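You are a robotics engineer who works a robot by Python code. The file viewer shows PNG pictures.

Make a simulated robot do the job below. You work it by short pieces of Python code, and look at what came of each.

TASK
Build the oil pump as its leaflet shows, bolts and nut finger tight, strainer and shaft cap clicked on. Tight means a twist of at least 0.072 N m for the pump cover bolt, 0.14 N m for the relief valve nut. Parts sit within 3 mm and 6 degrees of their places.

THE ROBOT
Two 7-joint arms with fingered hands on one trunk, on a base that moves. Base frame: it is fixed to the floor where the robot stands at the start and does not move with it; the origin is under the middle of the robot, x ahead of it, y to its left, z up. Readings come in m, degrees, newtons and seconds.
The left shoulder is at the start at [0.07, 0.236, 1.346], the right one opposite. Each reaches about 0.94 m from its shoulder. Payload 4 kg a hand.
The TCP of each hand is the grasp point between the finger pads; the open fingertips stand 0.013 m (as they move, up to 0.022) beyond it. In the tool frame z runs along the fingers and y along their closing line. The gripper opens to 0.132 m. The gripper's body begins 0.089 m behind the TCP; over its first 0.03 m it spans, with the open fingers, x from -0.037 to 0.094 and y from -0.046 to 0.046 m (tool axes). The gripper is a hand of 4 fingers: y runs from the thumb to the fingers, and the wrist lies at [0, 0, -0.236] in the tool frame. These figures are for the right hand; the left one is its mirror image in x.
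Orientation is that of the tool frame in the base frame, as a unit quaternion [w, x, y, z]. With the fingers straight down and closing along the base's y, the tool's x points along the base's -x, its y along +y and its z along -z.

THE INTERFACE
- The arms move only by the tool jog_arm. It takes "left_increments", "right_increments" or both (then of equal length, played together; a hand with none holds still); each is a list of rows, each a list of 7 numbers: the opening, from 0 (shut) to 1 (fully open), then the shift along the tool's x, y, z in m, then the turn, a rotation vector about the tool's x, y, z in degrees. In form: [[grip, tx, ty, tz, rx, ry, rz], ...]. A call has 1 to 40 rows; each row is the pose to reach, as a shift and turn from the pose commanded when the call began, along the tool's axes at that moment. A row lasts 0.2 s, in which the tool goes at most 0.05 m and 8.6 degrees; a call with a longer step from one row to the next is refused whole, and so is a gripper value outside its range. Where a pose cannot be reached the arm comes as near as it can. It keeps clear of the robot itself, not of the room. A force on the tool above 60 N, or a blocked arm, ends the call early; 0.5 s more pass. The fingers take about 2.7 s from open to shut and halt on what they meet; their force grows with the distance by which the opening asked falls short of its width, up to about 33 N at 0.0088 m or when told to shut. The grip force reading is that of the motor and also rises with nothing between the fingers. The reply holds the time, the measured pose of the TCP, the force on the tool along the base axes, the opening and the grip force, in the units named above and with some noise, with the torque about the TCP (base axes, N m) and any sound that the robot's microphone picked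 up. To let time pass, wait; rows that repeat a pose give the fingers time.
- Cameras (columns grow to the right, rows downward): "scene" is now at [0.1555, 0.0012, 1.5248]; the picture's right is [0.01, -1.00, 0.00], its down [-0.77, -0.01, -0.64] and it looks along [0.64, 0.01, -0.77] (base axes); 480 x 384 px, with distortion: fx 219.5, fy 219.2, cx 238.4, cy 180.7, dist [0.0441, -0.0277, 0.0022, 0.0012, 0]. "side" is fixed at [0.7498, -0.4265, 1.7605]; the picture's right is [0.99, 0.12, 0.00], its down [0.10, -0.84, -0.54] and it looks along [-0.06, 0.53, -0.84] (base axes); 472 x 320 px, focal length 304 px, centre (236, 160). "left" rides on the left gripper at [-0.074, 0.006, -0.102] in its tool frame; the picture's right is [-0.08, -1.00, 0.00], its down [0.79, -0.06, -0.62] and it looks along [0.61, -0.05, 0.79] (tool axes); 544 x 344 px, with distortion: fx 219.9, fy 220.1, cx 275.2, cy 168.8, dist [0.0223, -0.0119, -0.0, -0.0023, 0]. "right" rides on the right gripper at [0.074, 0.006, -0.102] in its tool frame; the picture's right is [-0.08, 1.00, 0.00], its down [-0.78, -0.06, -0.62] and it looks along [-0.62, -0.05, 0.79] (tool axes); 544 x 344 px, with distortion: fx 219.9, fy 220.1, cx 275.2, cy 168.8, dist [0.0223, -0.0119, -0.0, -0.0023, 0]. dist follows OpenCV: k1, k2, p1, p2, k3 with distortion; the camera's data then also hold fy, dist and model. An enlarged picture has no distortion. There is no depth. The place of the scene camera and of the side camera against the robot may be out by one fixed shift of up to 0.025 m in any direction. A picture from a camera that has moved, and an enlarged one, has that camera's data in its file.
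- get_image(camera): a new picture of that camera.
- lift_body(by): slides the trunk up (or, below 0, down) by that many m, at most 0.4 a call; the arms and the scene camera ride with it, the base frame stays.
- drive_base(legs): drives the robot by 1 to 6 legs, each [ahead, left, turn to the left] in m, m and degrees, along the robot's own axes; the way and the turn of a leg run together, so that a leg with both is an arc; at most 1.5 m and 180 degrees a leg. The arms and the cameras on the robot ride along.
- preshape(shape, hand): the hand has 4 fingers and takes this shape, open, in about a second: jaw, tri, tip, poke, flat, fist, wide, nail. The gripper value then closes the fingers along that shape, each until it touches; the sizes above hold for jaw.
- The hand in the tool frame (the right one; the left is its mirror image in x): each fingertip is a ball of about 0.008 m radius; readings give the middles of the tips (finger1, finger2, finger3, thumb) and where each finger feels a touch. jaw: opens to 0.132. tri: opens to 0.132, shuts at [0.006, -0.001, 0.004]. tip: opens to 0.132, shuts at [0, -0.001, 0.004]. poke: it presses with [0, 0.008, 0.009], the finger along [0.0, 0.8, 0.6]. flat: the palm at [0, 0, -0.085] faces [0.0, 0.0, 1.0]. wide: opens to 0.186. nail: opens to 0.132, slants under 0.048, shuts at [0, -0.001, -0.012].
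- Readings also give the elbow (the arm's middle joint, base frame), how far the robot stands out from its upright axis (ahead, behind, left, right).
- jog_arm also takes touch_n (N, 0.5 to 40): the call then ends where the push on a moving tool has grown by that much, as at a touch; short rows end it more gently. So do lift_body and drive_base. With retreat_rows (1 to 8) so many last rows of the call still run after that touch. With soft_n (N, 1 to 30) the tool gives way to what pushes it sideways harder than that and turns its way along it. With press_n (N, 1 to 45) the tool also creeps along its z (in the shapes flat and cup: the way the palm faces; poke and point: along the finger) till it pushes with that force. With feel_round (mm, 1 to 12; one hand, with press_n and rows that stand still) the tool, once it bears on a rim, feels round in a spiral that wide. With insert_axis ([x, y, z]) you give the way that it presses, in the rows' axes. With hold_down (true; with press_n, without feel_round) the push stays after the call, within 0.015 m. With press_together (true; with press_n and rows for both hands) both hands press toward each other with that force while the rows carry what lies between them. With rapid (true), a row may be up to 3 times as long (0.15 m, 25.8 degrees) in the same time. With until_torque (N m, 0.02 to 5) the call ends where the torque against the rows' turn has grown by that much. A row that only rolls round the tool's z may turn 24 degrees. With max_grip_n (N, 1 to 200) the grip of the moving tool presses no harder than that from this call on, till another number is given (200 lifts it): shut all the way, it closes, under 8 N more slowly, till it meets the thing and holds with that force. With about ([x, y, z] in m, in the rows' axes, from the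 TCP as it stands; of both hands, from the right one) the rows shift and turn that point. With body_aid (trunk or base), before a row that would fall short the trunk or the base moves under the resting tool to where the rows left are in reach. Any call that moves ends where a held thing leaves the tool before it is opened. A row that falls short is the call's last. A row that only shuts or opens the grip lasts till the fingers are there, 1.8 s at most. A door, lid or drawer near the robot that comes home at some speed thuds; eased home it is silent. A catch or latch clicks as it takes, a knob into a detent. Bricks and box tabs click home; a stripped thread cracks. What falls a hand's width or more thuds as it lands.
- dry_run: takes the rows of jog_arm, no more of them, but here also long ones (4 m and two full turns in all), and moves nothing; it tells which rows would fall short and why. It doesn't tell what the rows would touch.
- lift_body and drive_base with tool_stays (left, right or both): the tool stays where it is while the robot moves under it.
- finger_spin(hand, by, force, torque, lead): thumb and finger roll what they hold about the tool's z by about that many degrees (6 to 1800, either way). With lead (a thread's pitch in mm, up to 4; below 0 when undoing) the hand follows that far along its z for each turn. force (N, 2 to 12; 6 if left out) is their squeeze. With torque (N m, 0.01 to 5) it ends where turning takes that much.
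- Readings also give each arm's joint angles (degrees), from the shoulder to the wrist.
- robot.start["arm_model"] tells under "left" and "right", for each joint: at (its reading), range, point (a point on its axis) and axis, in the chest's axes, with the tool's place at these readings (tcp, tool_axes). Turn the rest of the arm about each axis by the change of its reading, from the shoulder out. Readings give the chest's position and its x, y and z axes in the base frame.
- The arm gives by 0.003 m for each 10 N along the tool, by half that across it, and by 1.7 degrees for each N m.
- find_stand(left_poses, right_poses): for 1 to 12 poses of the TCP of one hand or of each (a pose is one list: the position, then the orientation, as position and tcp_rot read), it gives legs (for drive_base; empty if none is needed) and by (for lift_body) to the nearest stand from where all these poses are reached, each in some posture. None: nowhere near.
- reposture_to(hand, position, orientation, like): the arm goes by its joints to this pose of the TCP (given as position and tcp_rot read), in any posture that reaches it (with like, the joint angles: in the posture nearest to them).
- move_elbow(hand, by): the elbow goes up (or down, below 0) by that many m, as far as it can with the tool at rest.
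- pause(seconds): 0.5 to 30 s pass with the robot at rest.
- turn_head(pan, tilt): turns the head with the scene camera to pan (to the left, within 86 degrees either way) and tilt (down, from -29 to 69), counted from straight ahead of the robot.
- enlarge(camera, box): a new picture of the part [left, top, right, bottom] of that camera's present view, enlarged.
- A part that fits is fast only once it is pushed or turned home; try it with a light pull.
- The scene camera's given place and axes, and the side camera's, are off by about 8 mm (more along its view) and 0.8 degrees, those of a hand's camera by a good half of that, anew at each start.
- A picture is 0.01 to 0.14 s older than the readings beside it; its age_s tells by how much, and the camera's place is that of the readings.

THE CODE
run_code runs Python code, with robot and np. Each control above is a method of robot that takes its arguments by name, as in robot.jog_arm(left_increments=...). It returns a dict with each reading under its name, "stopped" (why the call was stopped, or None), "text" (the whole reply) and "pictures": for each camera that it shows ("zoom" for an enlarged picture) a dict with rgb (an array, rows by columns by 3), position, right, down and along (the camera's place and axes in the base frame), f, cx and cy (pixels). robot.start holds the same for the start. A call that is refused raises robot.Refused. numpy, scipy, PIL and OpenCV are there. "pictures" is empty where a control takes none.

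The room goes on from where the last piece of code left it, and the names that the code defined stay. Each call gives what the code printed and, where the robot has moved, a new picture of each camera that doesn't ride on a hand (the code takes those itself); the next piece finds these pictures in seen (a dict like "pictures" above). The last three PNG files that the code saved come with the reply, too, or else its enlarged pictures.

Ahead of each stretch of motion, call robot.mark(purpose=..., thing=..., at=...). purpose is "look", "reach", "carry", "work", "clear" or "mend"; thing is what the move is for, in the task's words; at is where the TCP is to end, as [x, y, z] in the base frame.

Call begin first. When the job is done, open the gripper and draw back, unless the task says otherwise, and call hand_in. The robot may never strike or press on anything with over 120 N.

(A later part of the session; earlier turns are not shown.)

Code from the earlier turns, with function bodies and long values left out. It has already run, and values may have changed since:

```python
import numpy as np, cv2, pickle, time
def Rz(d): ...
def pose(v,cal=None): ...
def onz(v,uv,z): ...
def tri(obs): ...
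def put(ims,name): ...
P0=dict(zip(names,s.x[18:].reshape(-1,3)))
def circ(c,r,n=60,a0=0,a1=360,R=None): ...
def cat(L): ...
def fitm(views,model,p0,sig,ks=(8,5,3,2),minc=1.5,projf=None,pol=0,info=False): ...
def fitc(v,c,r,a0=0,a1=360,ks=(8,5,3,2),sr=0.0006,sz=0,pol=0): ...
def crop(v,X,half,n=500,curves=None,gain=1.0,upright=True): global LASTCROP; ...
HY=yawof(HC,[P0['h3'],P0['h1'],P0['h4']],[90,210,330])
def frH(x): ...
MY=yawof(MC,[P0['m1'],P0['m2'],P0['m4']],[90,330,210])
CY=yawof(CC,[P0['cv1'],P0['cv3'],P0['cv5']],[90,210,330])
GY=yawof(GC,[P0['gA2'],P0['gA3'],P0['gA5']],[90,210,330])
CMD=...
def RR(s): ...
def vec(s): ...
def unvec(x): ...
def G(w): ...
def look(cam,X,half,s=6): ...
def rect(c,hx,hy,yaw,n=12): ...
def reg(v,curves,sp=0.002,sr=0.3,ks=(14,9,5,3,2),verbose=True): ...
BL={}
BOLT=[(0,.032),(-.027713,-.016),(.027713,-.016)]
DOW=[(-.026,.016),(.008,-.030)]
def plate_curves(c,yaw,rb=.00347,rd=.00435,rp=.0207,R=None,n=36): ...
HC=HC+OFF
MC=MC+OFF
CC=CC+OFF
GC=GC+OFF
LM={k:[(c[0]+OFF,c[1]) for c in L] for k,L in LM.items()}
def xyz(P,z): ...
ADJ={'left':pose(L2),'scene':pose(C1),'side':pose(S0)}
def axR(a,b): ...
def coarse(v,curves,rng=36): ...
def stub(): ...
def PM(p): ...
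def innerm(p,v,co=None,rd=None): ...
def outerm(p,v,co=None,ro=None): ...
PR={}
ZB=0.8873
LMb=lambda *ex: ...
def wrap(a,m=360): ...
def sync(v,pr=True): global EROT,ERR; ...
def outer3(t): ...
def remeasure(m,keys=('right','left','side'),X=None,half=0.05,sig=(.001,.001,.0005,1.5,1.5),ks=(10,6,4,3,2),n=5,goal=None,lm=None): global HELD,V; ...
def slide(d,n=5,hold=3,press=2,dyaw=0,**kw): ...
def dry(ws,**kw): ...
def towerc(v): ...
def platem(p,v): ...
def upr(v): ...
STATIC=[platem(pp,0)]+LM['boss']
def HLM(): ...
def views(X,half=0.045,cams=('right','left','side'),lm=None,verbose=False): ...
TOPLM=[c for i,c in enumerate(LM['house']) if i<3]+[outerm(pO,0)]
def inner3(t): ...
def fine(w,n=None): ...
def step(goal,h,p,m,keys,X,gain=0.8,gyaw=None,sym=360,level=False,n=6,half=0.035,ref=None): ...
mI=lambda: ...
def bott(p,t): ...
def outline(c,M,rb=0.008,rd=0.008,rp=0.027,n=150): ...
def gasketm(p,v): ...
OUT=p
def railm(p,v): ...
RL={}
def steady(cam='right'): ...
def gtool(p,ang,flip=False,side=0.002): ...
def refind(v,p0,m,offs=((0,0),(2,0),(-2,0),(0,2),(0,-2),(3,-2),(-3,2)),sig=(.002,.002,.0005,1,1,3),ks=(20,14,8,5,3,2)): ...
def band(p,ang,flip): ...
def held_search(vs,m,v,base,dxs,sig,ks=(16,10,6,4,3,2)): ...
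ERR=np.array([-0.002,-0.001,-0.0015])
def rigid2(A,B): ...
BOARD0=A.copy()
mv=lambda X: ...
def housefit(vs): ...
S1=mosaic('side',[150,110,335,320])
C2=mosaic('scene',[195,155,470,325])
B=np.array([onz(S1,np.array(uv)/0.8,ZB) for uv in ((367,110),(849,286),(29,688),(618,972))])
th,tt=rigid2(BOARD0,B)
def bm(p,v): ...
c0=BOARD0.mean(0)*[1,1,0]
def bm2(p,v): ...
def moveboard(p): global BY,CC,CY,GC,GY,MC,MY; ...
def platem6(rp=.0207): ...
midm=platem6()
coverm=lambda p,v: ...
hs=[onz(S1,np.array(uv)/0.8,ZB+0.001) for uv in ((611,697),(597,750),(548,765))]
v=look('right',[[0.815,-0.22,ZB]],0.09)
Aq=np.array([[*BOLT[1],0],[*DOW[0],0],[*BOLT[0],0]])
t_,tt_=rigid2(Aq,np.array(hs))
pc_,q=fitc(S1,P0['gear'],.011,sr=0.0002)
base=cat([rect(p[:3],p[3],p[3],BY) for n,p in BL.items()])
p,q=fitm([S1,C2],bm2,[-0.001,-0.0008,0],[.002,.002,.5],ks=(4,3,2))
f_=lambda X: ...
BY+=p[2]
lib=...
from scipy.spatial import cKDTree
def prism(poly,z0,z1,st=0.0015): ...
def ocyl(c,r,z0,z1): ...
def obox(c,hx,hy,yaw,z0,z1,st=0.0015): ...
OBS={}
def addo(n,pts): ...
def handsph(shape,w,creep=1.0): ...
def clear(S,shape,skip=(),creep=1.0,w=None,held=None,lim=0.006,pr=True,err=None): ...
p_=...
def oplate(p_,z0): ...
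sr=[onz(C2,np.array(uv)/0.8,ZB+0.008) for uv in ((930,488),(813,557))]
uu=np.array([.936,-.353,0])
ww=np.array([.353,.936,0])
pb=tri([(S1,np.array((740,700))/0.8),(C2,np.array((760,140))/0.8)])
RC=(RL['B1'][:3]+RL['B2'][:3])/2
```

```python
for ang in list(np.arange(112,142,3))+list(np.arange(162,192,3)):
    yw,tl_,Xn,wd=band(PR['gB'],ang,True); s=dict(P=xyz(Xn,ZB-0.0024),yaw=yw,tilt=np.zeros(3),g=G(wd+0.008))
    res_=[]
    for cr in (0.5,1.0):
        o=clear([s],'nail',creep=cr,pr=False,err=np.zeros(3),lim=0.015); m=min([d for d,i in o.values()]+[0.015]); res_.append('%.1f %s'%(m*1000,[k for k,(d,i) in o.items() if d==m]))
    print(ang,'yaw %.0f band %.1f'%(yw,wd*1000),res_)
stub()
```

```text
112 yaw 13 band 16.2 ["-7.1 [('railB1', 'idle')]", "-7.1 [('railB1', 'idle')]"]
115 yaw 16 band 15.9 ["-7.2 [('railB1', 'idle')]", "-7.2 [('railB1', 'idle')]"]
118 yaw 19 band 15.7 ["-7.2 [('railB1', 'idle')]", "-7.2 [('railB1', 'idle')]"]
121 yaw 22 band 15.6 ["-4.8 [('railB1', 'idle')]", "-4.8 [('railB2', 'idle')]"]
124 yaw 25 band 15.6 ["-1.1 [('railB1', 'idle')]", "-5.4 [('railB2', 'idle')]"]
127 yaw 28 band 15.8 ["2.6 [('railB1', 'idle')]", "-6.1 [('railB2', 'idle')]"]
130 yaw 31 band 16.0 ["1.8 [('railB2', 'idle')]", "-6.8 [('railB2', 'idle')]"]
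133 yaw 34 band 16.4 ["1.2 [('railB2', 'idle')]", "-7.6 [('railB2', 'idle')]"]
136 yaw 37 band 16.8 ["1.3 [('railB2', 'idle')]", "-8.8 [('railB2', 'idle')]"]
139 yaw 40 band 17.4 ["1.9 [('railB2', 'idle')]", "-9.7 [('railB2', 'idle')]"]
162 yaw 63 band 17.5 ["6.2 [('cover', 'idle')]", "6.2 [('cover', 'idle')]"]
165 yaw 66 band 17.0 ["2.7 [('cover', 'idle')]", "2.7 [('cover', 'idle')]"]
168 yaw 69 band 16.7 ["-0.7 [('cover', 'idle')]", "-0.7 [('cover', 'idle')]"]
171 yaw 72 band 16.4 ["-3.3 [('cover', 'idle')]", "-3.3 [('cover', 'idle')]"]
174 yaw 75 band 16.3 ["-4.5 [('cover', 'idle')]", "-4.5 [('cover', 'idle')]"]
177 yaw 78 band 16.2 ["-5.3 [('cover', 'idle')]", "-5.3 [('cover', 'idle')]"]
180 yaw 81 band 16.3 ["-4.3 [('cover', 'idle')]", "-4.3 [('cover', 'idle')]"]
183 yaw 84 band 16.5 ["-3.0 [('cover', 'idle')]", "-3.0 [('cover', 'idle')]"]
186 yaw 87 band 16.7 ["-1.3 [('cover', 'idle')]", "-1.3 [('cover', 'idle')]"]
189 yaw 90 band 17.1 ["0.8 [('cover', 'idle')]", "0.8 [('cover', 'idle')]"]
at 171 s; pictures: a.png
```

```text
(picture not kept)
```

```python
import os,glob
fs=sorted(glob.glob('/workdir/runs/start0/lib*.py'),key=lambda s:int(''.join(c for c in os.path.basename(s) if c.isdigit())))
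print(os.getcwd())
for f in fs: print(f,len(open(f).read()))
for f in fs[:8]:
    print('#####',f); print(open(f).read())
```

```text
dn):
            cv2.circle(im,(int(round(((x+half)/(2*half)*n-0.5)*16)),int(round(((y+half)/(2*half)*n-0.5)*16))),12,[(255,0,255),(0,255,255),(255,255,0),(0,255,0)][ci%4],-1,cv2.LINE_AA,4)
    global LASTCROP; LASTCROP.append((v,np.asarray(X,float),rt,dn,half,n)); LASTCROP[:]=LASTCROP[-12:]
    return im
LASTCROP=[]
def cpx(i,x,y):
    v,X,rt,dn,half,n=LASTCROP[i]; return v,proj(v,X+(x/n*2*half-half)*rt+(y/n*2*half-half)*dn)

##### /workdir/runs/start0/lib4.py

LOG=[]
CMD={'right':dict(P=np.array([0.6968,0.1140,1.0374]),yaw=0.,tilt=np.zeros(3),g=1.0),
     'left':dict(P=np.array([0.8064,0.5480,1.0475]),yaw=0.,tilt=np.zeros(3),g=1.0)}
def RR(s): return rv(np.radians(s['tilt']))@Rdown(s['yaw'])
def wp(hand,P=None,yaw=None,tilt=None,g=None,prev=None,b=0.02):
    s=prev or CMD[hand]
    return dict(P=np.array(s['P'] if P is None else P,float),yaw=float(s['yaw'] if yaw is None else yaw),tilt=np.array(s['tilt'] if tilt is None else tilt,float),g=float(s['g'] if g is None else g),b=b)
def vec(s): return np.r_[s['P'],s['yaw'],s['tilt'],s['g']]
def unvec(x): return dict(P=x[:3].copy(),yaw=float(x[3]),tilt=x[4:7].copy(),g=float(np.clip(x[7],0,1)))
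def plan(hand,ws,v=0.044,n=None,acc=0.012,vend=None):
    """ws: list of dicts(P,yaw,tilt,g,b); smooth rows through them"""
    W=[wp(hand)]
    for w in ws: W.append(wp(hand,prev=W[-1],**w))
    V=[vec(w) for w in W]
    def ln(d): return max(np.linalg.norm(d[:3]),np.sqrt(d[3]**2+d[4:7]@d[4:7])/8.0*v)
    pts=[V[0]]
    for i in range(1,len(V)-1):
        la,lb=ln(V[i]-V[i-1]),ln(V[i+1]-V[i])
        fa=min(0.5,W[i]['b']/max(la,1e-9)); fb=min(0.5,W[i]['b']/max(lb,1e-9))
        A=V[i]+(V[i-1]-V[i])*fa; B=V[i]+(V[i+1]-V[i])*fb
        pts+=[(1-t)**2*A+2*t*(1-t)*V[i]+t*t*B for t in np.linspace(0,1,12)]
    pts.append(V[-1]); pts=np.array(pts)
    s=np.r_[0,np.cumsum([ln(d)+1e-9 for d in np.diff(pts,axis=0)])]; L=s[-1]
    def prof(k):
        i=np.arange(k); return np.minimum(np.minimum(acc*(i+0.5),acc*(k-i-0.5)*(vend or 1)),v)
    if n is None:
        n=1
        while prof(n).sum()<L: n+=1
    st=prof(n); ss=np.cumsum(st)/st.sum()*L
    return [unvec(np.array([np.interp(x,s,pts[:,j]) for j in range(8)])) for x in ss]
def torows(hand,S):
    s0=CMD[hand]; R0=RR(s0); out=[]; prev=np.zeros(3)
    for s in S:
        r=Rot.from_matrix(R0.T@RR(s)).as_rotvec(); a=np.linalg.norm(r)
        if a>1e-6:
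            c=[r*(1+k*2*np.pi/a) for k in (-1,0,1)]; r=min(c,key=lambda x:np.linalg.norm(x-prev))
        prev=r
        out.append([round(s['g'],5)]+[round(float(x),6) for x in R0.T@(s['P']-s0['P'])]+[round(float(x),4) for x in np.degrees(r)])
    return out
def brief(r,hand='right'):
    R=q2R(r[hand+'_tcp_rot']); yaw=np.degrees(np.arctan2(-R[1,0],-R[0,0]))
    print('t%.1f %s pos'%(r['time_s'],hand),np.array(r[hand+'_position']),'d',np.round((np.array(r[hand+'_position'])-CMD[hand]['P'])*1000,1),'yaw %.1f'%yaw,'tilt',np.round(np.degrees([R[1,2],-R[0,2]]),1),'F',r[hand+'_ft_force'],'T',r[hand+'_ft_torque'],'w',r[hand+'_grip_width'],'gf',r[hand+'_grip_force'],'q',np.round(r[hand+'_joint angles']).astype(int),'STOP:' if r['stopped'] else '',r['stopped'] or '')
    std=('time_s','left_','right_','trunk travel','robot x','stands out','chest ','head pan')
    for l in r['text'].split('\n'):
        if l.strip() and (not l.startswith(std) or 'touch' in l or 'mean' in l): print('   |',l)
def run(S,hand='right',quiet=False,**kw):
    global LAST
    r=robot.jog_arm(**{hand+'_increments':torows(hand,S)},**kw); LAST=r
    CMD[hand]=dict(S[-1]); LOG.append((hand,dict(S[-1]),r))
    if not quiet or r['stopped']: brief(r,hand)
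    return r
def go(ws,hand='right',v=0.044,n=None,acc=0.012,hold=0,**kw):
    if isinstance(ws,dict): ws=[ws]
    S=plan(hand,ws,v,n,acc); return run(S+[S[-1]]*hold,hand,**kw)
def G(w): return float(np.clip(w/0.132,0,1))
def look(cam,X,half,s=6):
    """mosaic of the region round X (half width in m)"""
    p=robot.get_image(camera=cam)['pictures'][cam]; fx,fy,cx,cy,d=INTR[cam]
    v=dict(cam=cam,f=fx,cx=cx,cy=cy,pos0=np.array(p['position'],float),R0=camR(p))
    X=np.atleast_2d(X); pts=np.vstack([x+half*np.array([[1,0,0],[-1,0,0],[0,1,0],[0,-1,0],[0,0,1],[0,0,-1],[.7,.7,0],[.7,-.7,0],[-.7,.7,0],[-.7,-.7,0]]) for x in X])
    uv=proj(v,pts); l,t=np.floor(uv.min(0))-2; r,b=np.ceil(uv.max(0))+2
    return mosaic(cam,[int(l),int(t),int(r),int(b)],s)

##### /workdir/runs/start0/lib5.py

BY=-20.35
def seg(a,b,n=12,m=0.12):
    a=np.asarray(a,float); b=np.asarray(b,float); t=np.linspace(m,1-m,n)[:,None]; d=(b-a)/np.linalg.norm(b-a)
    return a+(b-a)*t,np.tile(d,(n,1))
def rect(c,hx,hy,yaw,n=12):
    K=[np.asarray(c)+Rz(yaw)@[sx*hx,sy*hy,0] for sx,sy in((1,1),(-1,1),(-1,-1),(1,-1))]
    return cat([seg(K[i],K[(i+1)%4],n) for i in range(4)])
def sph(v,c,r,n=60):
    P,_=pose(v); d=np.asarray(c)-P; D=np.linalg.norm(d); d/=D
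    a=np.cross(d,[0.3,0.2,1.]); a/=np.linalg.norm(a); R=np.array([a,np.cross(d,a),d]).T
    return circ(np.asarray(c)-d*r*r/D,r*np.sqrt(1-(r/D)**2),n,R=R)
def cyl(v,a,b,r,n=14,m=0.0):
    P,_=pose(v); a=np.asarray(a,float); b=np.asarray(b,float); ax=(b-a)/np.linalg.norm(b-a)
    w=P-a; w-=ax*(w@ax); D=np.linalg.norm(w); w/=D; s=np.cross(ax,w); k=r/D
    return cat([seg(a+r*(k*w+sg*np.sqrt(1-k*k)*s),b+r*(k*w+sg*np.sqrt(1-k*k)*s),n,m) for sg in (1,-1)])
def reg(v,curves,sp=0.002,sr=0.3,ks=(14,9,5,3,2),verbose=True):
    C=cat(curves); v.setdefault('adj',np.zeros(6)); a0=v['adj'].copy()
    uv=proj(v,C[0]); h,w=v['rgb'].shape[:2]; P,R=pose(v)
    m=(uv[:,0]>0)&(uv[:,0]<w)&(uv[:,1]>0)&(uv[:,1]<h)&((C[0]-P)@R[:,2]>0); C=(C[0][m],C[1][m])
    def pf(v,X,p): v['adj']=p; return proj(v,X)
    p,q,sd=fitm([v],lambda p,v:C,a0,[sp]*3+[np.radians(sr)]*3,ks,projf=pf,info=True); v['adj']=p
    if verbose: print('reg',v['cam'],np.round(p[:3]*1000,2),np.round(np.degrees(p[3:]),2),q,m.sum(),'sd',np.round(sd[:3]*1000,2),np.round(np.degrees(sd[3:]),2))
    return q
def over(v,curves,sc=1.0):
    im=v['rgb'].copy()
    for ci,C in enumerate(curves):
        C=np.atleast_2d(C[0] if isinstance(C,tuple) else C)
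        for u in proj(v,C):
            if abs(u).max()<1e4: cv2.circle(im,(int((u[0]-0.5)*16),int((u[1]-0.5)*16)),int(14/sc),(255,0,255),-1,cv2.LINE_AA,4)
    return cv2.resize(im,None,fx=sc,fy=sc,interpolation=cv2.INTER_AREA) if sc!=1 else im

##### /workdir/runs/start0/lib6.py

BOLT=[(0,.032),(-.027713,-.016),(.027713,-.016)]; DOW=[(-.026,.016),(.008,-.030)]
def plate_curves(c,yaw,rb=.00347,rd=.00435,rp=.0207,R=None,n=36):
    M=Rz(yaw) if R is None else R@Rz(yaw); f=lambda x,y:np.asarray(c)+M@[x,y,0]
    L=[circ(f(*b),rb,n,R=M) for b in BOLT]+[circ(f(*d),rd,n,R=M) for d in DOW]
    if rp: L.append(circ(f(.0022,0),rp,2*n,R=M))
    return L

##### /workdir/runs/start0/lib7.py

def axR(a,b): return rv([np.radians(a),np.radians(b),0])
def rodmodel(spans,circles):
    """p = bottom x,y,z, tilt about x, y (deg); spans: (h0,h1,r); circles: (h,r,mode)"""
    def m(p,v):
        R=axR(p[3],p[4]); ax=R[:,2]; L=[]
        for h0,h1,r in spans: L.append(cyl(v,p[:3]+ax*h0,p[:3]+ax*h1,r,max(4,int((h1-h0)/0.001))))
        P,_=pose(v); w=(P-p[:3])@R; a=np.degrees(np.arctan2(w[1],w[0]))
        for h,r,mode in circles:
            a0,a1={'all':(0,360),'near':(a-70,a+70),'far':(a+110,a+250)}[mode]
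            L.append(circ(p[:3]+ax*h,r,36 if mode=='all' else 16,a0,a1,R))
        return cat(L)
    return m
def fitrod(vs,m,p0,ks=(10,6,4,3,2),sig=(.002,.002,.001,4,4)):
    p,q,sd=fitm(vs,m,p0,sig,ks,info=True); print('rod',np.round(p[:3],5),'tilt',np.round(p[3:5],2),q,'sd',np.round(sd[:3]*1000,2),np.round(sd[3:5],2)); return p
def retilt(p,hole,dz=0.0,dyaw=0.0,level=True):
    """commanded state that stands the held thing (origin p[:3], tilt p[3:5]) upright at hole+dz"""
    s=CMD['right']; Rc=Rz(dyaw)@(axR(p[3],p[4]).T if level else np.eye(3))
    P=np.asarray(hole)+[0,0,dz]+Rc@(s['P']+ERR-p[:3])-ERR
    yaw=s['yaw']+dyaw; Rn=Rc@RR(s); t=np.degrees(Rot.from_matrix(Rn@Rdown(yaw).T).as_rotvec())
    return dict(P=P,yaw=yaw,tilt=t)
at 171 s; pictures: none, as the robot has not moved
```

```python
txt=''.join('#####'+os.path.basename(f)+'\n'+open(f).read() for f in fs)
print(len(txt),[ (os.path.basename(f),len(open(f).read())) for f in fs])
L=txt.split('\n'); ch=[]; cur=''
for l in L:
    if len(cur)+len(l)>13500: ch.append(cur); cur=''
    cur+=l+'\n'
ch.append(cur)
for i,c in enumerate(ch): open('/workdir/runs/start0/all%d.txt'%i,'w').write(c)
print(len(ch),os.getcwd())
```

```text
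31468 [('lib0.py', 724), ('lib1.py', 4323), ('lib2.py', 830), ('lib3.py', 3877), ('lib4.py', 3899), ('lib5.py', 1895), ('lib6.py', 370), ('lib7.py', 1261), ('lib8.py', 759), ('lib9.py', 831), ('lib10.py', 1742), ('lib11.py', 436), ('lib12.py', 769), ('lib13.py', 911), ('lib14.py', 853), ('lib15.py', 1185), ('lib16.py', 646), ('lib17.py', 963), ('lib18.py', 692), ('lib19.py', 908), ('lib20.py', 3310)]
3 /workdir/runs/start0
at 171 s; pictures: none, as the robot has not moved
```

View /workdir/runs/start0/all0.txt

```text
     1	#####lib0.py
     2	
     3	import numpy as np, cv2, pickle, time
     4	from PIL import Image, ImageDraw
     5	from scipy.spatial.transform import Rotation as Rot
     6	from scipy.optimize import least_squares
     7	from scipy import ndimage as ndi
     8	np.set_printoptions(precision=4,suppress=True,linewidth=160)
     9	def q2R(q): return Rot.from_quat([q[1],q[2],q[3],q[0]]).as_matrix()
    10	def R2q(R):
    11	    q=Rot.from_matrix(R).as_quat(); return [float(q[3]),float(q[0]),float(q[1]),float(q[2])]
    12	def rv(v): return Rot.from_rotvec(v).as_matrix()
    13	def Rz(d): return rv([0,0,np.radians(d)])
    14	def orth(M):
    15	    U,_,V=np.linalg.svd(M); return U@V
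    16	def camR(p): return orth(np.array([p['right'],p['down'],p['along']]).T)
    17	SIZE={'scene':(480,384),'side':(472,320),'left':(544,344),'right':(544,344)}
    18	#####lib1.py
    19	
    20	INTR={'scene':(219.5,219.2,238.4,180.7,[0.0441,-0.0277,0.0022,0.0012,0]),
    21	      'side':(303.84,303.84,236,160,[0,0,0,0,0]),
    22	      'left':(219.9,220.1,275.2,168.8,[0.0223,-0.0119,0,-0.0023,0]),
    23	      'right':(219.9,220.1,275.2,168.8,[0.0223,-0.0119,0,-0.0023,0])}
    24	def mosaic(cam,box,s=6):
    25	    """virtual pinhole picture of box (in native px) at s times"""
    26	    W,H=SIZE[cam]; fx,fy,cx,cy,d=INTR[cam]
    27	    l,t,r,b=box; l=max(0,l);t=max(0,t);r=min(W,r);b=min(H,b)
    28	    tw,th=W/s,H/s
    29	    nx=max(1,int(np.ceil((r-l-tw)/(tw*0.88)))+1); ny=max(1,int(np.ceil((b-t-th)/(th*0.86)))+1)
    30	    xs=np.linspace(l,r-tw,nx) if nx>1 else [np.clip((l+r-tw)/2,0,W-tw)]
    31	    ys=np.linspace(t,b-th,ny) if ny>1 else [np.clip((t+b-th)/2,0,H-th)]
    32	    F=fx*s; CX=(cx-l)*s; CY=(cy-t)*s
    33	    w,h=int((r-l)*s),int((b-t)*s)
    34	    acc=np.zeros((h,w,3),np.float32); ws=np.zeros((h,w),np.float32)
    35	    for y in ys:
    36	        for x in xs:
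    37	            x0=float(np.clip(x,0,W-tw-1e-3)); y0=float(np.clip(y,0,H-th-1e-3))
    38	            p=robot.enlarge(camera=cam,box=[x0,y0,x0+tw,y0+th])['pictures']['zoom']
    39	            k=p['f']/F; im=p['rgb'].astype(np.float32); hh,ww=im.shape[:2]
    40	            M=np.array([[k,0,(0.5-CX)*k+p['cx']-0.5],[0,k,(0.5-CY)*k+p['cy']-0.5]])
    41	            wx=np.clip(np.minimum(np.arange(ww),np.arange(ww)[::-1])-2,0,20); wy=np.clip(np.minimum(np.arange(hh),np.arange(hh)[::-1])-2,0,20)
    42	            wt=np.outer(wy,wx).astype(np.float32)
    43	            a=cv2.warpAffine(im,M,(w,h),flags=cv2.INTER_CUBIC|cv2.WARP_INVERSE_MAP,borderMode=cv2.BORDER_REPLICATE)
    44	            q=cv2.warpAffine(wt,M,(w,h),flags=cv2.INTER_LINEAR|cv2.WARP_INVERSE_MAP)
    45	            acc+=a*q[...,None]; ws+=q
    46	    rgb=np.clip(acc/np.maximum(ws,1e-6)[...,None],0,255).astype(np.uint8)
    47	    return dict(cam=cam,rgb=rgb,f=F,cx=CX,cy=CY,pos0=np.array(p['position'],float),R0=camR(p))
    48	CAL={c:np.zeros(6) for c in SIZE}   # shift (camera axes), turn (camera axes)
    49	def pose(v,cal=None):
    50	    c=(cal or CAL)[v.get('key',v['cam'])]
    51	    P=v['pos0']+v['R0']@c[:3]; R=v['R0']@rv(c[3:])
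    52	    if 'adj' in v:
    53	        P=P+v['adj'][:3]; R=rv(v['adj'][3:])@R
    54	    return P,R
    55	def proj(v,X,cal=None):
    56	    P,R=pose(v,cal); Y=(np.asarray(X,float)-P)@R
    57	    return np.stack([v['f']*Y[...,0]/Y[...,2]+v['cx'],v['f']*Y[...,1]/Y[...,2]+v['cy']],-1)
    58	def ray(v,uv,cal=None):
    59	    P,R=pose(v,cal); uv=np.asarray(uv,float)
    60	    d=np.stack([(uv[...,0]-v['cx'])/v['f'],(uv[...,1]-v['cy'])/v['f'],np.ones(uv.shape[:-1])],-1)@R.T
    61	    return P,d/np.linalg.norm(d,axis=-1,keepdims=True)
    62	def onz(v,uv,z):
    63	    P,d=ray(v,uv); return P+d*((z-P[2])/d[...,2])[...,None]
    64	def tri(obs):
    65	    A=np.zeros((3,3));b=np.zeros(3)
    66	    for v,uv in obs:
    67	        P,d=ray(v,uv); M=np.eye(3)-np.outer(d,d); A+=M;b+=M@P
    68	    X=np.linalg.solve(A,b)
    69	    return X,[float(np.linalg.norm(np.cross(X-ray(v,uv)[0],ray(v,uv)[1]))) for v,uv in obs]
    70	def samp(v,uv):
    71	    uv=np.asarray(uv,np.float32)
    72	    sh=uv.shape[:-1]; m=uv.reshape(-1,sh[-1],2) if len(sh)>1 else uv[None]
    73	    return cv2.remap(v['rgb'],m[...,0]-0.5,m[...,1]-0.5,cv2.INTER_CUBIC).reshape(*sh,3)
    74	def ortho(v,c,half,n=800,grid=None,marks=None,gain=1.0):
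    75	    """top view at height c[2]; up = +x, left = +y"""
    76	    a=(np.arange(n)+0.5)/n*2*half-half
    77	    X=np.stack([c[0]-a[:,None]+0*a[None],c[1]-a[None]+0*a[:,None],np.full((n,n),c[2])],-1)
    78	    im=np.ascontiguousarray(np.clip(samp(v,proj(v,X))*float(gain),0,255).astype(np.uint8))
    79	    px=lambda x,y:(int(round((c[1]+half-y)/(2*half)*n-0.5)),int(round((c[0]+half-x)/(2*half)*n-0.5)))
    80	    if grid:
    81	        for x in np.arange(np.ceil((c[0]-half)/grid),np.floor((c[0]+half)/grid)+1)*grid:
    82	            cv2.putText(im,'%.0f'%(x*1000),(0,px(x,0)[1]+4),0,0.4,(255,255,0),1)
    83	            for y in np.arange(np.ceil((c[1]-half)/grid),np.floor((c[1]+half)/grid)+1)*grid:
    84	                cv2.drawMarker(im,px(x,y),(0,255,255),cv2.MARKER_CROSS,5,1)
    85	        for y in np.arange(np.ceil((c[1]-half)/grid),np.floor((c[1]+half)/grid)+1)*grid:
    86	            cv2.putText(im,'%.0f'%(y*1000),(px(0,y)[0]-12,10),0,0.4,(255,255,0),1)
    87	    for m in (marks if marks is not None else []):
    88	        for q in np.atleast_2d(m): cv2.circle(im,px(q[0],q[1]),1,(255,0,255),-1)
    89	    return im
    90	def put(ims,name):
    91	    if not isinstance(ims,list): ims=[ims]
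    92	    h=max(i.shape[0] for i in ims)
    93	    Image.fromarray(np.hstack([np.pad(i,((0,h-i.shape[0]),(0,3),(0,0))) for i in ims])).save(name)
    94	#####lib2.py
    95	
    96	AM=robot.start['arm_model']
    97	def fk(hand,q,full=False):
    98	    m=AM[hand]; R=np.eye(3); t=np.zeros(3); pts=[]
    99	    for i in range(7):
   100	        a=np.array(m['axis'][i]); a/=np.linalg.norm(a); p=np.array(m['point'][i])
   101	        pts.append(R@p+t)
   102	        Ri=rv(a*np.radians(q[i]-m['at'][i])); t=t+R@(p-Ri@p); R=R@Ri
   103	    P=R@np.array(m['tcp'])+t; Rt=R@np.array(m['tool_axes']).T
   104	    return (P,Rt,np.array(pts)) if full else (P,Rt)
   105	def ik(hand,P,R,q0,w=0.002,qref=None):
   106	    lo,hi=np.array(AM[hand]['range']).T; q0=np.clip(q0,lo+1.01,hi-1.01); qref=q0 if qref is None else qref
   107	    def f(q):
   108	        p,r=fk(hand,q); return np.r_[(p-P)*100,Rot.from_matrix(r@R.T).as_rotvec()*30,(q-qref)*w]
   109	    s=least_squares(f,q0,bounds=(lo+1,hi-1),max_nfev=60); return s.x,np.linalg.norm(s.fun[:6])
   110	RD=np.diag([-1.,1,-1])
   111	def Rdown(yaw): return Rz(yaw)@RD
   112	#####lib3.py
   113	
   114	def flo(v):
   115	    if 'fl' not in v: v['fl']=cv2.GaussianBlur(v['rgb'].astype(np.float32),(0,0),0.8)
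   116	    return v['fl']
   117	def edges(v,uv,nrm,k,pol=0,minc=1.0):
   118	    """offset along nrm of the strongest edge within k px. pol=+1: brighter along nrm"""
   119	    s=np.arange(-k-1,k+1.01,0.5); m=(uv[:,None]+s[None,:,None]*nrm[:,None]-0.5).astype(np.float32)
   120	    pr=cv2.remap(flo(v),m[...,0],m[...,1],cv2.INTER_LINEAR)
   121	    g=pr[:,2:]-pr[:,:-2]; G=np.linalg.norm(g,axis=2)/1.73
   122	    if pol: G=G*(np.sign(g.sum(2))*pol>0)
   123	    ss=s[1:-1]; W=G*np.exp(-0.5*(ss/(k*1.0))**2)[None]
   124	    i=np.clip(W[:,1:-1].argmax(1)+1,1,len(ss)-2); n=np.arange(len(uv))
   125	    a,b,c=G[n,i-1],G[n,i],G[n,i+1]; den=a-2*b+c
   126	    d=np.where(den<-1e-6,0.5*(a-c)/np.minimum(den,-1e-6),0)
   127	    h,w=v['rgb'].shape[:2]
   128	    ok=(b>=a)&(b>=c)&(b>minc)&(uv[:,0]>k+6)&(uv[:,1]>k+6)&(uv[:,0]<w-k-6)&(uv[:,1]<h-k-6)
   129	    return ss[i]+0.5*np.clip(d,-1,1),b,ok
   130	def circ(c,r,n=60,a0=0,a1=360,R=None):
   131	    a=np.radians(np.linspace(a0,a1,n,endpoint=False)); d=np.stack([np.cos(a),np.sin(a),0*a],1); t=np.stack([-np.sin(a),np.cos(a),0*a],1)
   132	    if R is not None: d=d@R.T; t=t@R.T
   133	    return np.asarray(c)+r*d,t
   134	def cat(L): return np.vstack([l[0] for l in L]),np.vstack([l[1] for l in L])
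   135	def fitm(views,model,p0,sig,ks=(8,5,3,2),minc=1.5,projf=None,pol=0,info=False):
   136	    """model(p,v)->(points,tangents); sig: prior widths (0: fixed)"""
   137	    p0=np.array(p0,float); sig=np.array(sig,float); fr=sig>0; p=p0.copy()
   138	    pf=projf or (lambda v,X,p:proj(v,X))
   139	    for k in ks:
   140	        obs=[]
   141	        for v in views:
   142	            X,T=model(p,v); uv=pf(v,X,p); t=pf(v,X+T*1e-4,p)-uv; t/=np.linalg.norm(t,axis=1,keepdims=True)+1e-12
   143	            nr=np.stack([t[:,1],-t[:,0]],1); d,b,ok=edges(v,uv,nr,k,pol,minc)
   144	            obs.append((v,uv+d[:,None]*nr,nr,ok,np.sqrt(np.clip(b/8,0.15,1))))
   145	        def res(x,raw=False):
   146	            q=p0.copy(); q[fr]=p0[fr]+x*sig[fr]; out=[]
   147	            for v,e,nr,ok,w in obs:
   148	                r=((pf(v,model(q,v)[0],q)-e)*nr).sum(1)
   149	                if raw: out.append(np.where(ok,r,np.nan)); continue
   150	                sc=max(0.5,k/4); r=r[ok]; out.append(w[ok]*np.sign(r)*sc*np.sqrt(np.log1p((r/sc)**2)))
   151	            return out if raw else np.concatenate(out+[x*1.5])
   152	        s=least_squares(res,(p-p0)[fr]/sig[fr],max_nfev=25); p[fr]=p0[fr]+s.x*sig[fr]
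   153	    rr=res(s.x,True); q=[(round(float(np.mean(np.abs(np.nan_to_num(r,nan=9))<1.0)),2),round(float(np.nanmedian(np.abs(r))),2) if np.isfinite(r).any() else 9) for r in rr]
   154	    if info:
   155	        sd=np.zeros(len(p)); sd[fr]=np.sqrt(np.diag(np.linalg.inv(s.jac.T@s.jac)))*sig[fr]; return p,q,sd
   156	    return p,q
   157	def fitc(v,c,r,a0=0,a1=360,ks=(8,5,3,2),sr=0.0006,sz=0,pol=0):
   158	    vs=v if isinstance(v,list) else [v]
   159	    return fitm(vs,lambda p,v:circ(p[:3],p[3],60,a0,a1),[*c,r],[.003,.003,sz,sr],ks,pol=pol)
   160	def crop(v,X,half,n=500,curves=None,gain=1.0,upright=True):
   161	    """picture round point X, half width in m, turned so that z is up"""
   162	    P,R=pose(v); d=np.asarray(X)-P; D=np.linalg.norm(d); d/=D
   163	    rt=np.cross(d,[0,0,1.]); rt/=np.linalg.norm(rt); dn=np.cross(d,rt)
   164	    a=(np.arange(n)+0.5)/n*2*half-half
   165	    G=np.asarray(X)+a[None,:,None]*rt+a[:,None,None]*dn
   166	    im=np.ascontiguousarray(np.clip(samp(v,proj(v,G))*float(gain),0,255).astype(np.uint8))
   167	    for ci,C in enumerate(curves if curves is not None else []):
   168	        C=np.atleast_2d(C[0] if isinstance(C,tuple) else C); Y=C-P; Y=Y*(D/(Y@d))[:,None]
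   169	        for x,y in zip(Y@rt,Y@dn):
   170	            cv2.circle(im,(int(round(((x+half)/(2*half)*n-0.5)*16)),int(round(((y+half)/(2*half)*n-0.5)*16))),12,[(255,0,255),(0,255,255),(255,255,0),(0,255,0)][ci%4],-1,cv2.LINE_AA,4)
   171	    global LASTCROP; LASTCROP.append((v,np.asarray(X,float),rt,dn,half,n)); LASTCROP[:]=LASTCROP[-12:]
   172	    return im
   173	LASTCROP=[]
   174	def cpx(i,x,y):
   175	    v,X,rt,dn,half,n=LASTCROP[i]; return v,proj(v,X+(x/n*2*half-half)*rt+(y/n*2*half-half)*dn)
   176	#####lib4.py
   177	
   178	LOG=[]
   179	CMD={'right':dict(P=np.array([0.6968,0.1140,1.0374]),yaw=0.,tilt=np.zeros(3),g=1.0),
   180	     'left':dict(P=np.array([0.8064,0.5480,1.0475]),yaw=0.,tilt=np.zeros(3),g=1.0)}
   181	def RR(s): return rv(np.radians(s['tilt']))@Rdown(s['yaw'])
   182	def wp(hand,P=None,yaw=None,tilt=None,g=None,prev=None,b=0.02):
   183	    s=prev or CMD[hand]
   184	    return dict(P=np.array(s['P'] if P is None else P,float),yaw=float(s['yaw'] if yaw is None else yaw),tilt=np.array(s['tilt'] if tilt is None else tilt,float),g=float(s['g'] if g is None else g),b=b)
   185	def vec(s): return np.r_[s['P'],s['yaw'],s['tilt'],s['g']]
   186	def unvec(x): return dict(P=x[:3].copy(),yaw=float(x[3]),tilt=x[4:7].copy(),g=float(np.clip(x[7],0,1)))
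   187	def plan(hand,ws,v=0.044,n=None,acc=0.012,vend=None):
   188	    """ws: list of dicts(P,yaw,tilt,g,b); smooth rows through them"""
   189	    W=[wp(hand)]
   190	    for w in ws: W.append(wp(hand,prev=W[-1],**w))
   191	    V=[vec(w) for w in W]
   192	    def ln(d): return max(np.linalg.norm(d[:3]),np.sqrt(d[3]**2+d[4:7]@d[4:7])/8.0*v)
   193	    pts=[V[0]]
   194	    for i in range(1,len(V)-1):
   195	        la,lb=ln(V[i]-V[i-1]),ln(V[i+1]-V[i])
   196	        fa=min(0.5,W[i]['b']/max(la,1e-9)); fb=min(0.5,W[i]['b']/max(lb,1e-9))
   197	        A=V[i]+(V[i-1]-V[i])*fa; B=V[i]+(V[i+1]-V[i])*fb
   198	        pts+=[(1-t)**2*A+2*t*(1-t)*V[i]+t*t*B for t in np.linspace(0,1,12)]
   199	    pts.append(V[-1]); pts=np.array(pts)
   200	    s=np.r_[0,np.cumsum([ln(d)+1e-9 for d in np.diff(pts,axis=0)])]; L=s[-1]
   201	    def prof(k):
   202	        i=np.arange(k); return np.minimum(np.minimum(acc*(i+0.5),acc*(k-i-0.5)*(vend or 1)),v)
   203	    if n is None:
   204	        n=1
   205	        while prof(n).sum()<L: n+=1
   206	    st=prof(n); ss=np.cumsum(st)/st.sum()*L
   207	    return [unvec(np.array([np.interp(x,s,pts[:,j]) for j in range(8)])) for x in ss]
   208	def torows(hand,S):
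   209	    s0=CMD[hand]; R0=RR(s0); out=[]; prev=np.zeros(3)
   210	    for s in S:
   211	        r=Rot.from_matrix(R0.T@RR(s)).as_rotvec(); a=np.linalg.norm(r)
   212	        if a>1e-6:
   213	            c=[r*(1+k*2*np.pi/a) for k in (-1,0,1)]; r=min(c,key=lambda x:np.linalg.norm(x-prev))
   214	        prev=r
   215	        out.append([round(s['g'],5)]+[round(float(x),6) for x in R0.T@(s['P']-s0['P'])]+[round(float(x),4) for x in np.degrees(r)])
   216	    return out
   217	def brief(r,hand='right'):
   218	    R=q2R(r[hand+'_tcp_rot']); yaw=np.degrees(np.arctan2(-R[1,0],-R[0,0]))
   219	    print('t%.1f %s pos'%(r['time_s'],hand),np.array(r[hand+'_position']),'d',np.round((np.array(r[hand+'_position'])-CMD[hand]['P'])*1000,1),'yaw %.1f'%yaw,'tilt',np.round(np.degrees([R[1,2],-R[0,2]]),1),'F',r[hand+'_ft_force'],'T',r[hand+'_ft_torque'],'w',r[hand+'_grip_width'],'gf',r[hand+'_grip_force'],'q',np.round(r[hand+'_joint angles']).astype(int),'STOP:' if r['stopped'] else '',r['stopped'] or '')
   220	    std=('time_s','left_','right_','trunk travel','robot x','stands out','chest ','head pan')
   221	    for l in r['text'].split('\n'):
   222	        if l.strip() and (not l.startswith(std) or 'touch' in l or 'mean' in l): print('   |',l)
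   223	def run(S,hand='right',quiet=False,**kw):
   224	    global LAST
   225	    r=robot.jog_arm(**{hand+'_increments':torows(hand,S)},**kw); LAST=r
   226	    CMD[hand]=dict(S[-1]); LOG.append((hand,dict(S[-1]),r))
   227	    if not quiet or r['stopped']: brief(r,hand)
   228	    return r
   229	def go(ws,hand='right',v=0.044,n=None,acc=0.012,hold=0,**kw):
   230	    if isinstance(ws,dict): ws=[ws]
   231	    S=plan(hand,ws,v,n,acc); return run(S+[S[-1]]*hold,hand,**kw)
   232	def G(w): return float(np.clip(w/0.132,0,1))
   233	def look(cam,X,half,s=6):
   234	    """mosaic of the region round X (half width in m)"""
   235	    p=robot.get_image(camera=cam)['pictures'][cam]; fx,fy,cx,cy,d=INTR[cam]
   236	    v=dict(cam=cam,f=fx,cx=cx,cy=cy,pos0=np.array(p['position'],float),R0=camR(p))
   237	
```

View /workdir/runs/start0/all1.txt

```text
     1	    X=np.atleast_2d(X); pts=np.vstack([x+half*np.array([[1,0,0],[-1,0,0],[0,1,0],[0,-1,0],[0,0,1],[0,0,-1],[.7,.7,0],[.7,-.7,0],[-.7,.7,0],[-.7,-.7,0]]) for x in X])
     2	    uv=proj(v,pts); l,t=np.floor(uv.min(0))-2; r,b=np.ceil(uv.max(0))+2
     3	    return mosaic(cam,[int(l),int(t),int(r),int(b)],s)
     4	#####lib5.py
     5	
     6	BY=-20.35
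     7	def seg(a,b,n=12,m=0.12):
     8	    a=np.asarray(a,float); b=np.asarray(b,float); t=np.linspace(m,1-m,n)[:,None]; d=(b-a)/np.linalg.norm(b-a)
     9	    return a+(b-a)*t,np.tile(d,(n,1))
    10	def rect(c,hx,hy,yaw,n=12):
    11	    K=[np.asarray(c)+Rz(yaw)@[sx*hx,sy*hy,0] for sx,sy in((1,1),(-1,1),(-1,-1),(1,-1))]
    12	    return cat([seg(K[i],K[(i+1)%4],n) for i in range(4)])
    13	def sph(v,c,r,n=60):
    14	    P,_=pose(v); d=np.asarray(c)-P; D=np.linalg.norm(d); d/=D
    15	    a=np.cross(d,[0.3,0.2,1.]); a/=np.linalg.norm(a); R=np.array([a,np.cross(d,a),d]).T
    16	    return circ(np.asarray(c)-d*r*r/D,r*np.sqrt(1-(r/D)**2),n,R=R)
    17	def cyl(v,a,b,r,n=14,m=0.0):
    18	    P,_=pose(v); a=np.asarray(a,float); b=np.asarray(b,float); ax=(b-a)/np.linalg.norm(b-a)
    19	    w=P-a; w-=ax*(w@ax); D=np.linalg.norm(w); w/=D; s=np.cross(ax,w); k=r/D
    20	    return cat([seg(a+r*(k*w+sg*np.sqrt(1-k*k)*s),b+r*(k*w+sg*np.sqrt(1-k*k)*s),n,m) for sg in (1,-1)])
    21	def reg(v,curves,sp=0.002,sr=0.3,ks=(14,9,5,3,2),verbose=True):
    22	    C=cat(curves); v.setdefault('adj',np.zeros(6)); a0=v['adj'].copy()
    23	    uv=proj(v,C[0]); h,w=v['rgb'].shape[:2]; P,R=pose(v)
    24	    m=(uv[:,0]>0)&(uv[:,0]<w)&(uv[:,1]>0)&(uv[:,1]<h)&((C[0]-P)@R[:,2]>0); C=(C[0][m],C[1][m])
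    25	    def pf(v,X,p): v['adj']=p; return proj(v,X)
    26	    p,q,sd=fitm([v],lambda p,v:C,a0,[sp]*3+[np.radians(sr)]*3,ks,projf=pf,info=True); v['adj']=p
    27	    if verbose: print('reg',v['cam'],np.round(p[:3]*1000,2),np.round(np.degrees(p[3:]),2),q,m.sum(),'sd',np.round(sd[:3]*1000,2),np.round(np.degrees(sd[3:]),2))
    28	    return q
    29	def over(v,curves,sc=1.0):
    30	    im=v['rgb'].copy()
    31	    for ci,C in enumerate(curves):
    32	        C=np.atleast_2d(C[0] if isinstance(C,tuple) else C)
    33	        for u in proj(v,C):
    34	            if abs(u).max()<1e4: cv2.circle(im,(int((u[0]-0.5)*16),int((u[1]-0.5)*16)),int(14/sc),(255,0,255),-1,cv2.LINE_AA,4)
    35	    return cv2.resize(im,None,fx=sc,fy=sc,interpolation=cv2.INTER_AREA) if sc!=1 else im
    36	#####lib6.py
    37	
    38	BOLT=[(0,.032),(-.027713,-.016),(.027713,-.016)]; DOW=[(-.026,.016),(.008,-.030)]
    39	def plate_curves(c,yaw,rb=.00347,rd=.00435,rp=.0207,R=None,n=36):
    40	    M=Rz(yaw) if R is None else R@Rz(yaw); f=lambda x,y:np.asarray(c)+M@[x,y,0]
    41	    L=[circ(f(*b),rb,n,R=M) for b in BOLT]+[circ(f(*d),rd,n,R=M) for d in DOW]
    42	    if rp: L.append(circ(f(.0022,0),rp,2*n,R=M))
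    43	    return L
    44	#####lib7.py
    45	
    46	def axR(a,b): return rv([np.radians(a),np.radians(b),0])
    47	def rodmodel(spans,circles):
    48	    """p = bottom x,y,z, tilt about x, y (deg); spans: (h0,h1,r); circles: (h,r,mode)"""
    49	    def m(p,v):
    50	        R=axR(p[3],p[4]); ax=R[:,2]; L=[]
    51	        for h0,h1,r in spans: L.append(cyl(v,p[:3]+ax*h0,p[:3]+ax*h1,r,max(4,int((h1-h0)/0.001))))
    52	        P,_=pose(v); w=(P-p[:3])@R; a=np.degrees(np.arctan2(w[1],w[0]))
    53	        for h,r,mode in circles:
    54	            a0,a1={'all':(0,360),'near':(a-70,a+70),'far':(a+110,a+250)}[mode]
    55	            L.append(circ(p[:3]+ax*h,r,36 if mode=='all' else 16,a0,a1,R))
    56	        return cat(L)
    57	    return m
    58	def fitrod(vs,m,p0,ks=(10,6,4,3,2),sig=(.002,.002,.001,4,4)):
    59	    p,q,sd=fitm(vs,m,p0,sig,ks,info=True); print('rod',np.round(p[:3],5),'tilt',np.round(p[3:5],2),q,'sd',np.round(sd[:3]*1000,2),np.round(sd[3:5],2)); return p
    60	def retilt(p,hole,dz=0.0,dyaw=0.0,level=True):
    61	    """commanded state that stands the held thing (origin p[:3], tilt p[3:5]) upright at hole+dz"""
    62	    s=CMD['right']; Rc=Rz(dyaw)@(axR(p[3],p[4]).T if level else np.eye(3))
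    63	    P=np.asarray(hole)+[0,0,dz]+Rc@(s['P']+ERR-p[:3])-ERR
    64	    yaw=s['yaw']+dyaw; Rn=Rc@RR(s); t=np.degrees(Rot.from_matrix(Rn@Rdown(yaw).T).as_rotvec())
    65	    return dict(P=P,yaw=yaw,tilt=t)
    66	#####lib8.py
    67	
    68	def fitjoint(V,keys,m,p0,sig,lm=None,ks=(6,4,3,2),pr=True):
    69	    """fit object p and the right camera's pose together, on the object and the landmarks"""
    70	    vr=V['right']; n=len(p0); C=cat(lm or (LM['house']+LM['boss']))
    71	    def pf(v,X,p):
    72	        if v is vr: v['adj']=p[n:]
    73	        return proj(v,X)
    74	    def mm(p,v):
    75	        if v is vr: v['adj']=p[n:]; return cat([m(p[:n],v),C])
    76	        return m(p[:n],v)
    77	    p,q,sd=fitm([V[k] for k in keys],mm,np.r_[p0,vr['adj']],np.r_[sig,[.001]*3,[.003]*3],ks,projf=pf,info=True); vr['adj']=p[n:]
    78	    if pr: print('fit',np.round(p[:3],5),np.round(p[3:n],2),q,'sd',np.round(sd[:3]*1000,2),np.round(sd[3:n],2))
    79	    return p[:n]
    80	RS=(.002,.002,.001,4,4)
    81	def sync(v):
    82	    global ERR
    83	    Pt,Rt=tp(v); ERR=Pt-CMD['right']['P']
    84	#####lib9.py
    85	
    86	def rend(v,c,R,r,f,side,n=16,wid=75):
    87	    """silhouette of a rounded end; c = centre of the end face; side=+1 top, -1 bottom"""
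    88	    P,_=pose(v); cc=np.asarray(c)-side*f*R[:,2]; w=(P-cc)@R; a=np.arctan2(w[1],w[0])
    89	    mid=a+(np.pi if side*w[2]>0 else 0); an=mid+np.radians(np.linspace(-wid,wid,n))
    90	    rad=np.stack([np.cos(an),np.sin(an),0*an],1); t=np.stack([-np.sin(an),np.cos(an),0*an],1)
    91	    q=rad*(r-f); ww=w-q; wr=(ww*rad).sum(1); wz=ww[:,2]; nn=np.hypot(wr,wz)
    92	    nr=np.abs(wz)/nn; nz=-np.sign(wz)*wr/nn
    93	    X=q+f*(rad*nr[:,None]+np.array([0,0,1.])*nz[:,None])
    94	    return cc+X@R.T,t@R.T
    95	def rodm(spans,ends=(),circles=()):
    96	    base=rodmodel(spans,circles)
    97	    def m(p,v):
    98	        R=axR(p[3],p[4]); L=[base(p,v)]
    99	        for h,r,f,side in ends: L.append(rend(v,p[:3]+R[:,2]*h,R,r,f,side))
   100	        return cat(L)
   101	    return m
   102	#####lib10.py
   103	
   104	def coarse(v,curves,rng=36):
   105	    C=cat(curves); v.setdefault('adj',np.zeros(6)); uv=proj(v,C[0]); h,w=v['rgb'].shape[:2]; P,R=pose(v); dep=(C[0]-P)@R[:,2]
   106	    m=(uv[:,0]>rng)&(uv[:,0]<w-rng)&(uv[:,1]>rng)&(uv[:,1]<h-rng)&(dep>0.02); X,T=C[0][m],C[1][m]; uv=uv[m]; dep=dep[m]
   107	    if len(X)<10: return
   108	    t=proj(v,X+T*1e-4)-uv; t/=np.linalg.norm(t,axis=1,keepdims=True); nr=np.stack([t[:,1],-t[:,0]],1)
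   109	    g=cv2.GaussianBlur(v['rgb'].astype(np.float32).mean(2),(0,0),2.0); gx=cv2.Sobel(g,cv2.CV_32F,1,0)/8; gy=cv2.Sobel(g,cv2.CV_32F,0,1)/8
   110	    px=np.median(dep)/v['f']; best=(-1,None); a=np.arange(-rng,rng+1,2.0)*px
   111	    D=np.stack(np.meshgrid(a,a),-1).reshape(-1,2)
   112	    for dz in (-0.003,-0.0015,0,0.0015,0.003):
   113	        Y=(X-P)@R; u=np.stack([(Y[None,:,0]-D[:,0:1]),(Y[None,:,1]-D[:,1:2])],-1)/(Y[None,:,2:3]-dz)*v['f']+[v['cx']-0.5,v['cy']-0.5]; u=u.astype(np.float32)
   114	        sx=cv2.remap(gx,u[...,0],u[...,1],cv2.INTER_LINEAR); sy=cv2.remap(gy,u[...,0],u[...,1],cv2.INTER_LINEAR)
   115	        sc=np.minimum(np.abs(sx*nr[:,0]+sy*nr[:,1]),3).mean(1); i=sc.argmax()
   116	        if sc[i]>best[0]: best=(sc[i],np.r_[D[i],dz])
   117	    v['adj']=v['adj']+np.r_[R@best[1],0,0,0]
   118	def HLM(): return LM['house']+LM['boss']
   119	def views(X,half=0.045,cams=('right','left','side'),lm=None,verbose=False):
   120	    out={}
   121	    for c in cams:
   122	        v=look(c,[X,HC] if lm is None else X,half+(0.025 if c=='right' else 0.015)); out[c]=v
   123	        if c!='right': setpose(v,*ADJ[c])
   124	        else: coarse(v,lm or HLM())
   125	        if c=='side': continue
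   126	        if c=='left' and lm is not None: continue
   127	        reg(v,lm or HLM(),sp=0.001 if c=='right' else 0.0005,sr=0.15 if c=='right' else 0.03,ks=(7,5,3,2) if c=='right' else (4,3,2),verbose=verbose or c=='right')
   128	    return out
   129	#####lib11.py
   130	
   131	def intool(p,v):
   132	    Pt,Rt=toolpose(v); return (p[:3]-Pt)@Rt, Rt.T@axR(p[3],p[4])@Rz(p[5] if len(p)>5 else 0)
   133	def predict(held,v):
   134	    Pt,Rt=toolpose(v); R=Rt@held[1]; ax=R[:,2]; k=np.cross([0,0,1],ax); a=np.degrees(k/max(np.linalg.norm(k),1e-9)*np.arccos(np.clip(ax[2],-1,1)))
   135	    M=axR(a[0],a[1]).T@R
   136	    return np.r_[Pt+Rt@held[0],a[0],a[1],np.degrees(np.arctan2(M[1,0],M[0,0]))]
   137	def stub(): put(np.zeros((8,8,3),np.uint8),'a.png')
   138	#####lib12.py
   139	
   140	def rview(X=None,lm=None,half=0.06):
   141	    v=look('right',[HC] if X is None else X,half); coarse(v,lm or HLM()); q=reg(v,lm or HLM(),0.001,0.12,(7,5,3,2),verbose=False); v['q']=q; return v
   142	def servo(goal,tol=0.0003,it=3,gain=0.7,lm=None,X=None,v=None,zg=0.7,half=0.06):
   143	    """centre the held thing's origin on goal by small shifts"""
   144	    global ERR
   145	    for i in range(it+1):
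   146	        if v is None or i>0: v=rview(X,lm,half)
   147	        p=predict(HELD,v); e=np.asarray(goal)-p[:3]; ERR=toolpose(v)[0]-CMD['right']['P']
   148	        print(' off',np.round(-e*1000,2),'tilt/yaw',np.round(p[3:],2),'ERR',np.round(ERR*1000,2),v.get('q'))
   149	        if np.linalg.norm(e[:2])<tol or i==it: return v,p
   150	        s=dict(CMD['right'],P=CMD['right']['P']+e*[gain,gain,zg]); run([s,s],quiet=True)
   151	#####lib13.py
   152	
   153	def settle(X,lm,look_at=None,half=0.06,tol=0.0005,g=None,gain=0.8,it=2,pin=None,toly=None):
   154	    """bring the pinch point to X (last stretch of a reach); returns the view"""
   155	    global ERR
   156	    for i in range(it+1):
   157	        d=at(X,pin=pin)-CMD['right']['P']; dt=d@RR(CMD['right'])
   158	        if i>0:
   159	            print(' left over (tool) mm',np.round(dt*1000,2))
   160	            if (abs(dt[0])<tol and abs(dt[1])<(toly or tol*1.5) and abs(d[2])<0.001) or i==it: return v
   161	        w=dict(P=CMD['right']['P']+d*[gain,gain,1.0]); 
   162	        if g is not None: w['g']=g
   163	        go(w,acc=0.003,quiet=True,hold=1 if np.linalg.norm(d)<0.002 else 0)
   164	        v=rview(look_at if look_at is not None else [X],lm,half); ERR=toolpose(v)[0]-CMD['right']['P']; print(' ERR',np.round(ERR*1000,2),v['q'])
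   165	def shut(n,**kw): 
   166	    r=run([dict(CMD['right'],g=0.)],max_grip_n=n,**kw); print(np.array(r['right_fingertips'])[[1,3]]*1000); return r
   167	#####lib14.py
   168	
   169	def polar(c,M,co,k,n=100):
   170	    a=np.linspace(0,2*np.pi,n,endpoint=False); r=sum(x*np.cos(i*k*a) for i,x in enumerate(co)); dr=sum(-x*i*k*np.sin(i*k*a) for i,x in enumerate(co))
   171	    d=np.stack([np.cos(a),np.sin(a),0*a],1); t=np.stack([-np.sin(a),np.cos(a),0*a],1); T=t*r[:,None]+d*np.reshape(dr,(-1,1))
   172	    return np.asarray(c)+(d*r[:,None])@M.T,(T/np.linalg.norm(T,axis=1,keepdims=True))@M.T
   173	def PM(p): return axR(p[3],p[4])@Rz(p[5])
   174	def dhole(c,M,r=0.0054,d=0.0042):
   175	    a=np.degrees(np.arccos(d/r)); return cat([circ(c,r,36,a+6,360-a,M),flatm(c,0,d,r,M,12)])
   176	def innerm(p,v,co=None,rd=None):
   177	    M=PM(p); return cat([polar(p[:3],M,CI if co is None else co,4),dhole(p[:3],M,*(DH if rd is None else rd))])
   178	def outerm(p,v,co=None,ro=None):
   179	    M=PM(p); return cat([polar(p[:3],M,CO if co is None else co,5),circ(p[:3],RO if ro is None else ro,80,R=M)])
   180	#####lib15.py
   181	
   182	def wrap(a,m=360): return (a+m/2)%m-m/2
   183	def aim(goal,gyaw=None,sym=360,level=True,yaw=None):
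   184	    """commanded state that brings the held thing's origin to goal, level, its yaw at gyaw"""
   185	    s=CMD['right']; Rt=RR(s); Pt=s['P']+ERR
   186	    Rt=EROT@Rt; R=Rt@HELD[1]; ax=R[:,2]; k=np.cross(ax,[0,0,1]); n=np.linalg.norm(k)
   187	    Rl=rv(k/n*np.arcsin(n)) if (level and n>1e-9) else np.eye(3); M=Rl@R; y=np.degrees(np.arctan2(M[1,0],M[0,0]))
   188	    dy=0 if gyaw is None else wrap(gyaw-y,sym)
   189	    if yaw is not None:
   190	        dy=yaw-s['yaw'] if gyaw is None else dy+sym*np.round((yaw-s['yaw']-dy)/sym)
   191	    Rn=Rz(dy)@Rl@RR(s); ny=s['yaw']+dy
   192	    return dict(P=np.asarray(goal)-EROT@Rn@HELD[0]-ERR,yaw=ny,tilt=np.degrees(Rot.from_matrix(Rn@Rdown(ny).T).as_rotvec()))
   193	EROT=np.eye(3)
   194	def sync(v,pr=True):
   195	    global ERR,EROT
   196	    Pt,Rt=toolpose(v); ERR=Pt-CMD['right']['P']; EROT=Rt@RR(CMD['right']).T
   197	    if pr: print('tool',Pt,'ERR',np.round(ERR*1000,2),np.round(np.degrees(Rot.from_matrix(EROT).as_rotvec()),2))
   198	ERRH=np.array([-0.0003,-0.0005,-0.0008])
   199	def carry(w,zc,b1=0.03,b2=0.015,acc=0.009,**kw):
   200	    return go([dict(P=xyz(Pc(),zc),b=b1),dict(w,P=xyz(w['P'],zc),b=b2),dict(P=w['P'])],acc=acc,**kw)
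   201	#####lib16.py
   202	
   203	def approach(goal,m,p,heights,keys=('right','left','side'),tol=0.0004,extra=2,sig=None,gain=0.9,X=None,n=6,half=0.05):
   204	    """descend in stages towards goal, centring on the way"""
   205	    hs=list(heights); k=0
   206	    while hs:
   207	        h=hs.pop(0); e=np.asarray(goal)+[0,0,h]-p[:3]
   208	        d=e*[gain,gain,1.0]; go(dict(P=Pc()+d),acc=0.003,hold=1 if np.linalg.norm(d)<0.002 else 0,quiet=True)
   209	        p=remeasure(m,keys,X=X if X is not None else np.asarray(goal)+[0,0,0.01],half=half,sig=sig or ((.0005,.0005,.0005,1,1,1)[:n]),ks=(6,4,3,2),n=n,goal=goal)
   210	        if not hs and np.linalg.norm((p[:3]-goal)[:2])>tol and k<extra: hs=[h]; k+=1
   211	    return p
   212	#####lib17.py
   213	
   214	def fine(w,n=None):
   215	    d=np.linalg.norm(w['P']-CMD['right']['P'])+np.linalg.norm(w.get('tilt',CMD['right']['tilt'])-CMD['right']['tilt'])*0.002+abs(w.get('yaw',CMD['right']['yaw'])-CMD['right']['yaw'])*0.0005
   216	    n=n or int(np.clip(np.ceil(2*np.sqrt(d/0.0007)),2,9))
   217	    return go(w,n=n,acc=0.0005,v=0.01,quiet=True)
   218	def step(goal,h,p,m,keys,X,gain=0.8,gyaw=None,sym=360,level=False,n=6,half=0.035,ref=None):
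   219	    """one centring step: origin to goal+h; ref: offset (in the thing's axes) of the point that is to be centred"""
   220	    e=np.asarray(goal)+[0,0,h]-p[:3]
   221	    if level or gyaw is not None: w=aim(p[:3]+e*[gain,gain,1],gyaw,sym,level)
   222	    else:
   223	        if ref is not None: e[:2]-=(PM(np.r_[p,0][:6])@ref)[:2]
   224	        w=dict(P=Pc()+e*[gain,gain,1])
   225	    d=w['P']-Pc(); fine(w); print('cmd',np.round(d*1000,2),end=' -> ')
   226	    return remeasure(m() if getattr(m,'fresh',0) else m,keys,X=X,half=half,sig=(.0005,.0005,.0005,1,1,1)[:n],ks=(6,4,3,2),n=n,goal=goal)
   227	#####lib18.py
   228	
   229	def outline(c,M,rb=0.008,rd=0.008,rp=0.027,n=150):
   230	    """convex hull of the corner circles"""
   231	    cs=np.array(BOLT+DOW+[(.0022,0)]); rs=np.array([rb]*3+[rd]*2+[rp])
   232	    a=np.linspace(0,2*np.pi,1441); N=np.stack([np.cos(a),np.sin(a)],1); i=(N@cs.T+rs).argmax(1); P=cs[i]+rs[i,None]*N
   233	
```

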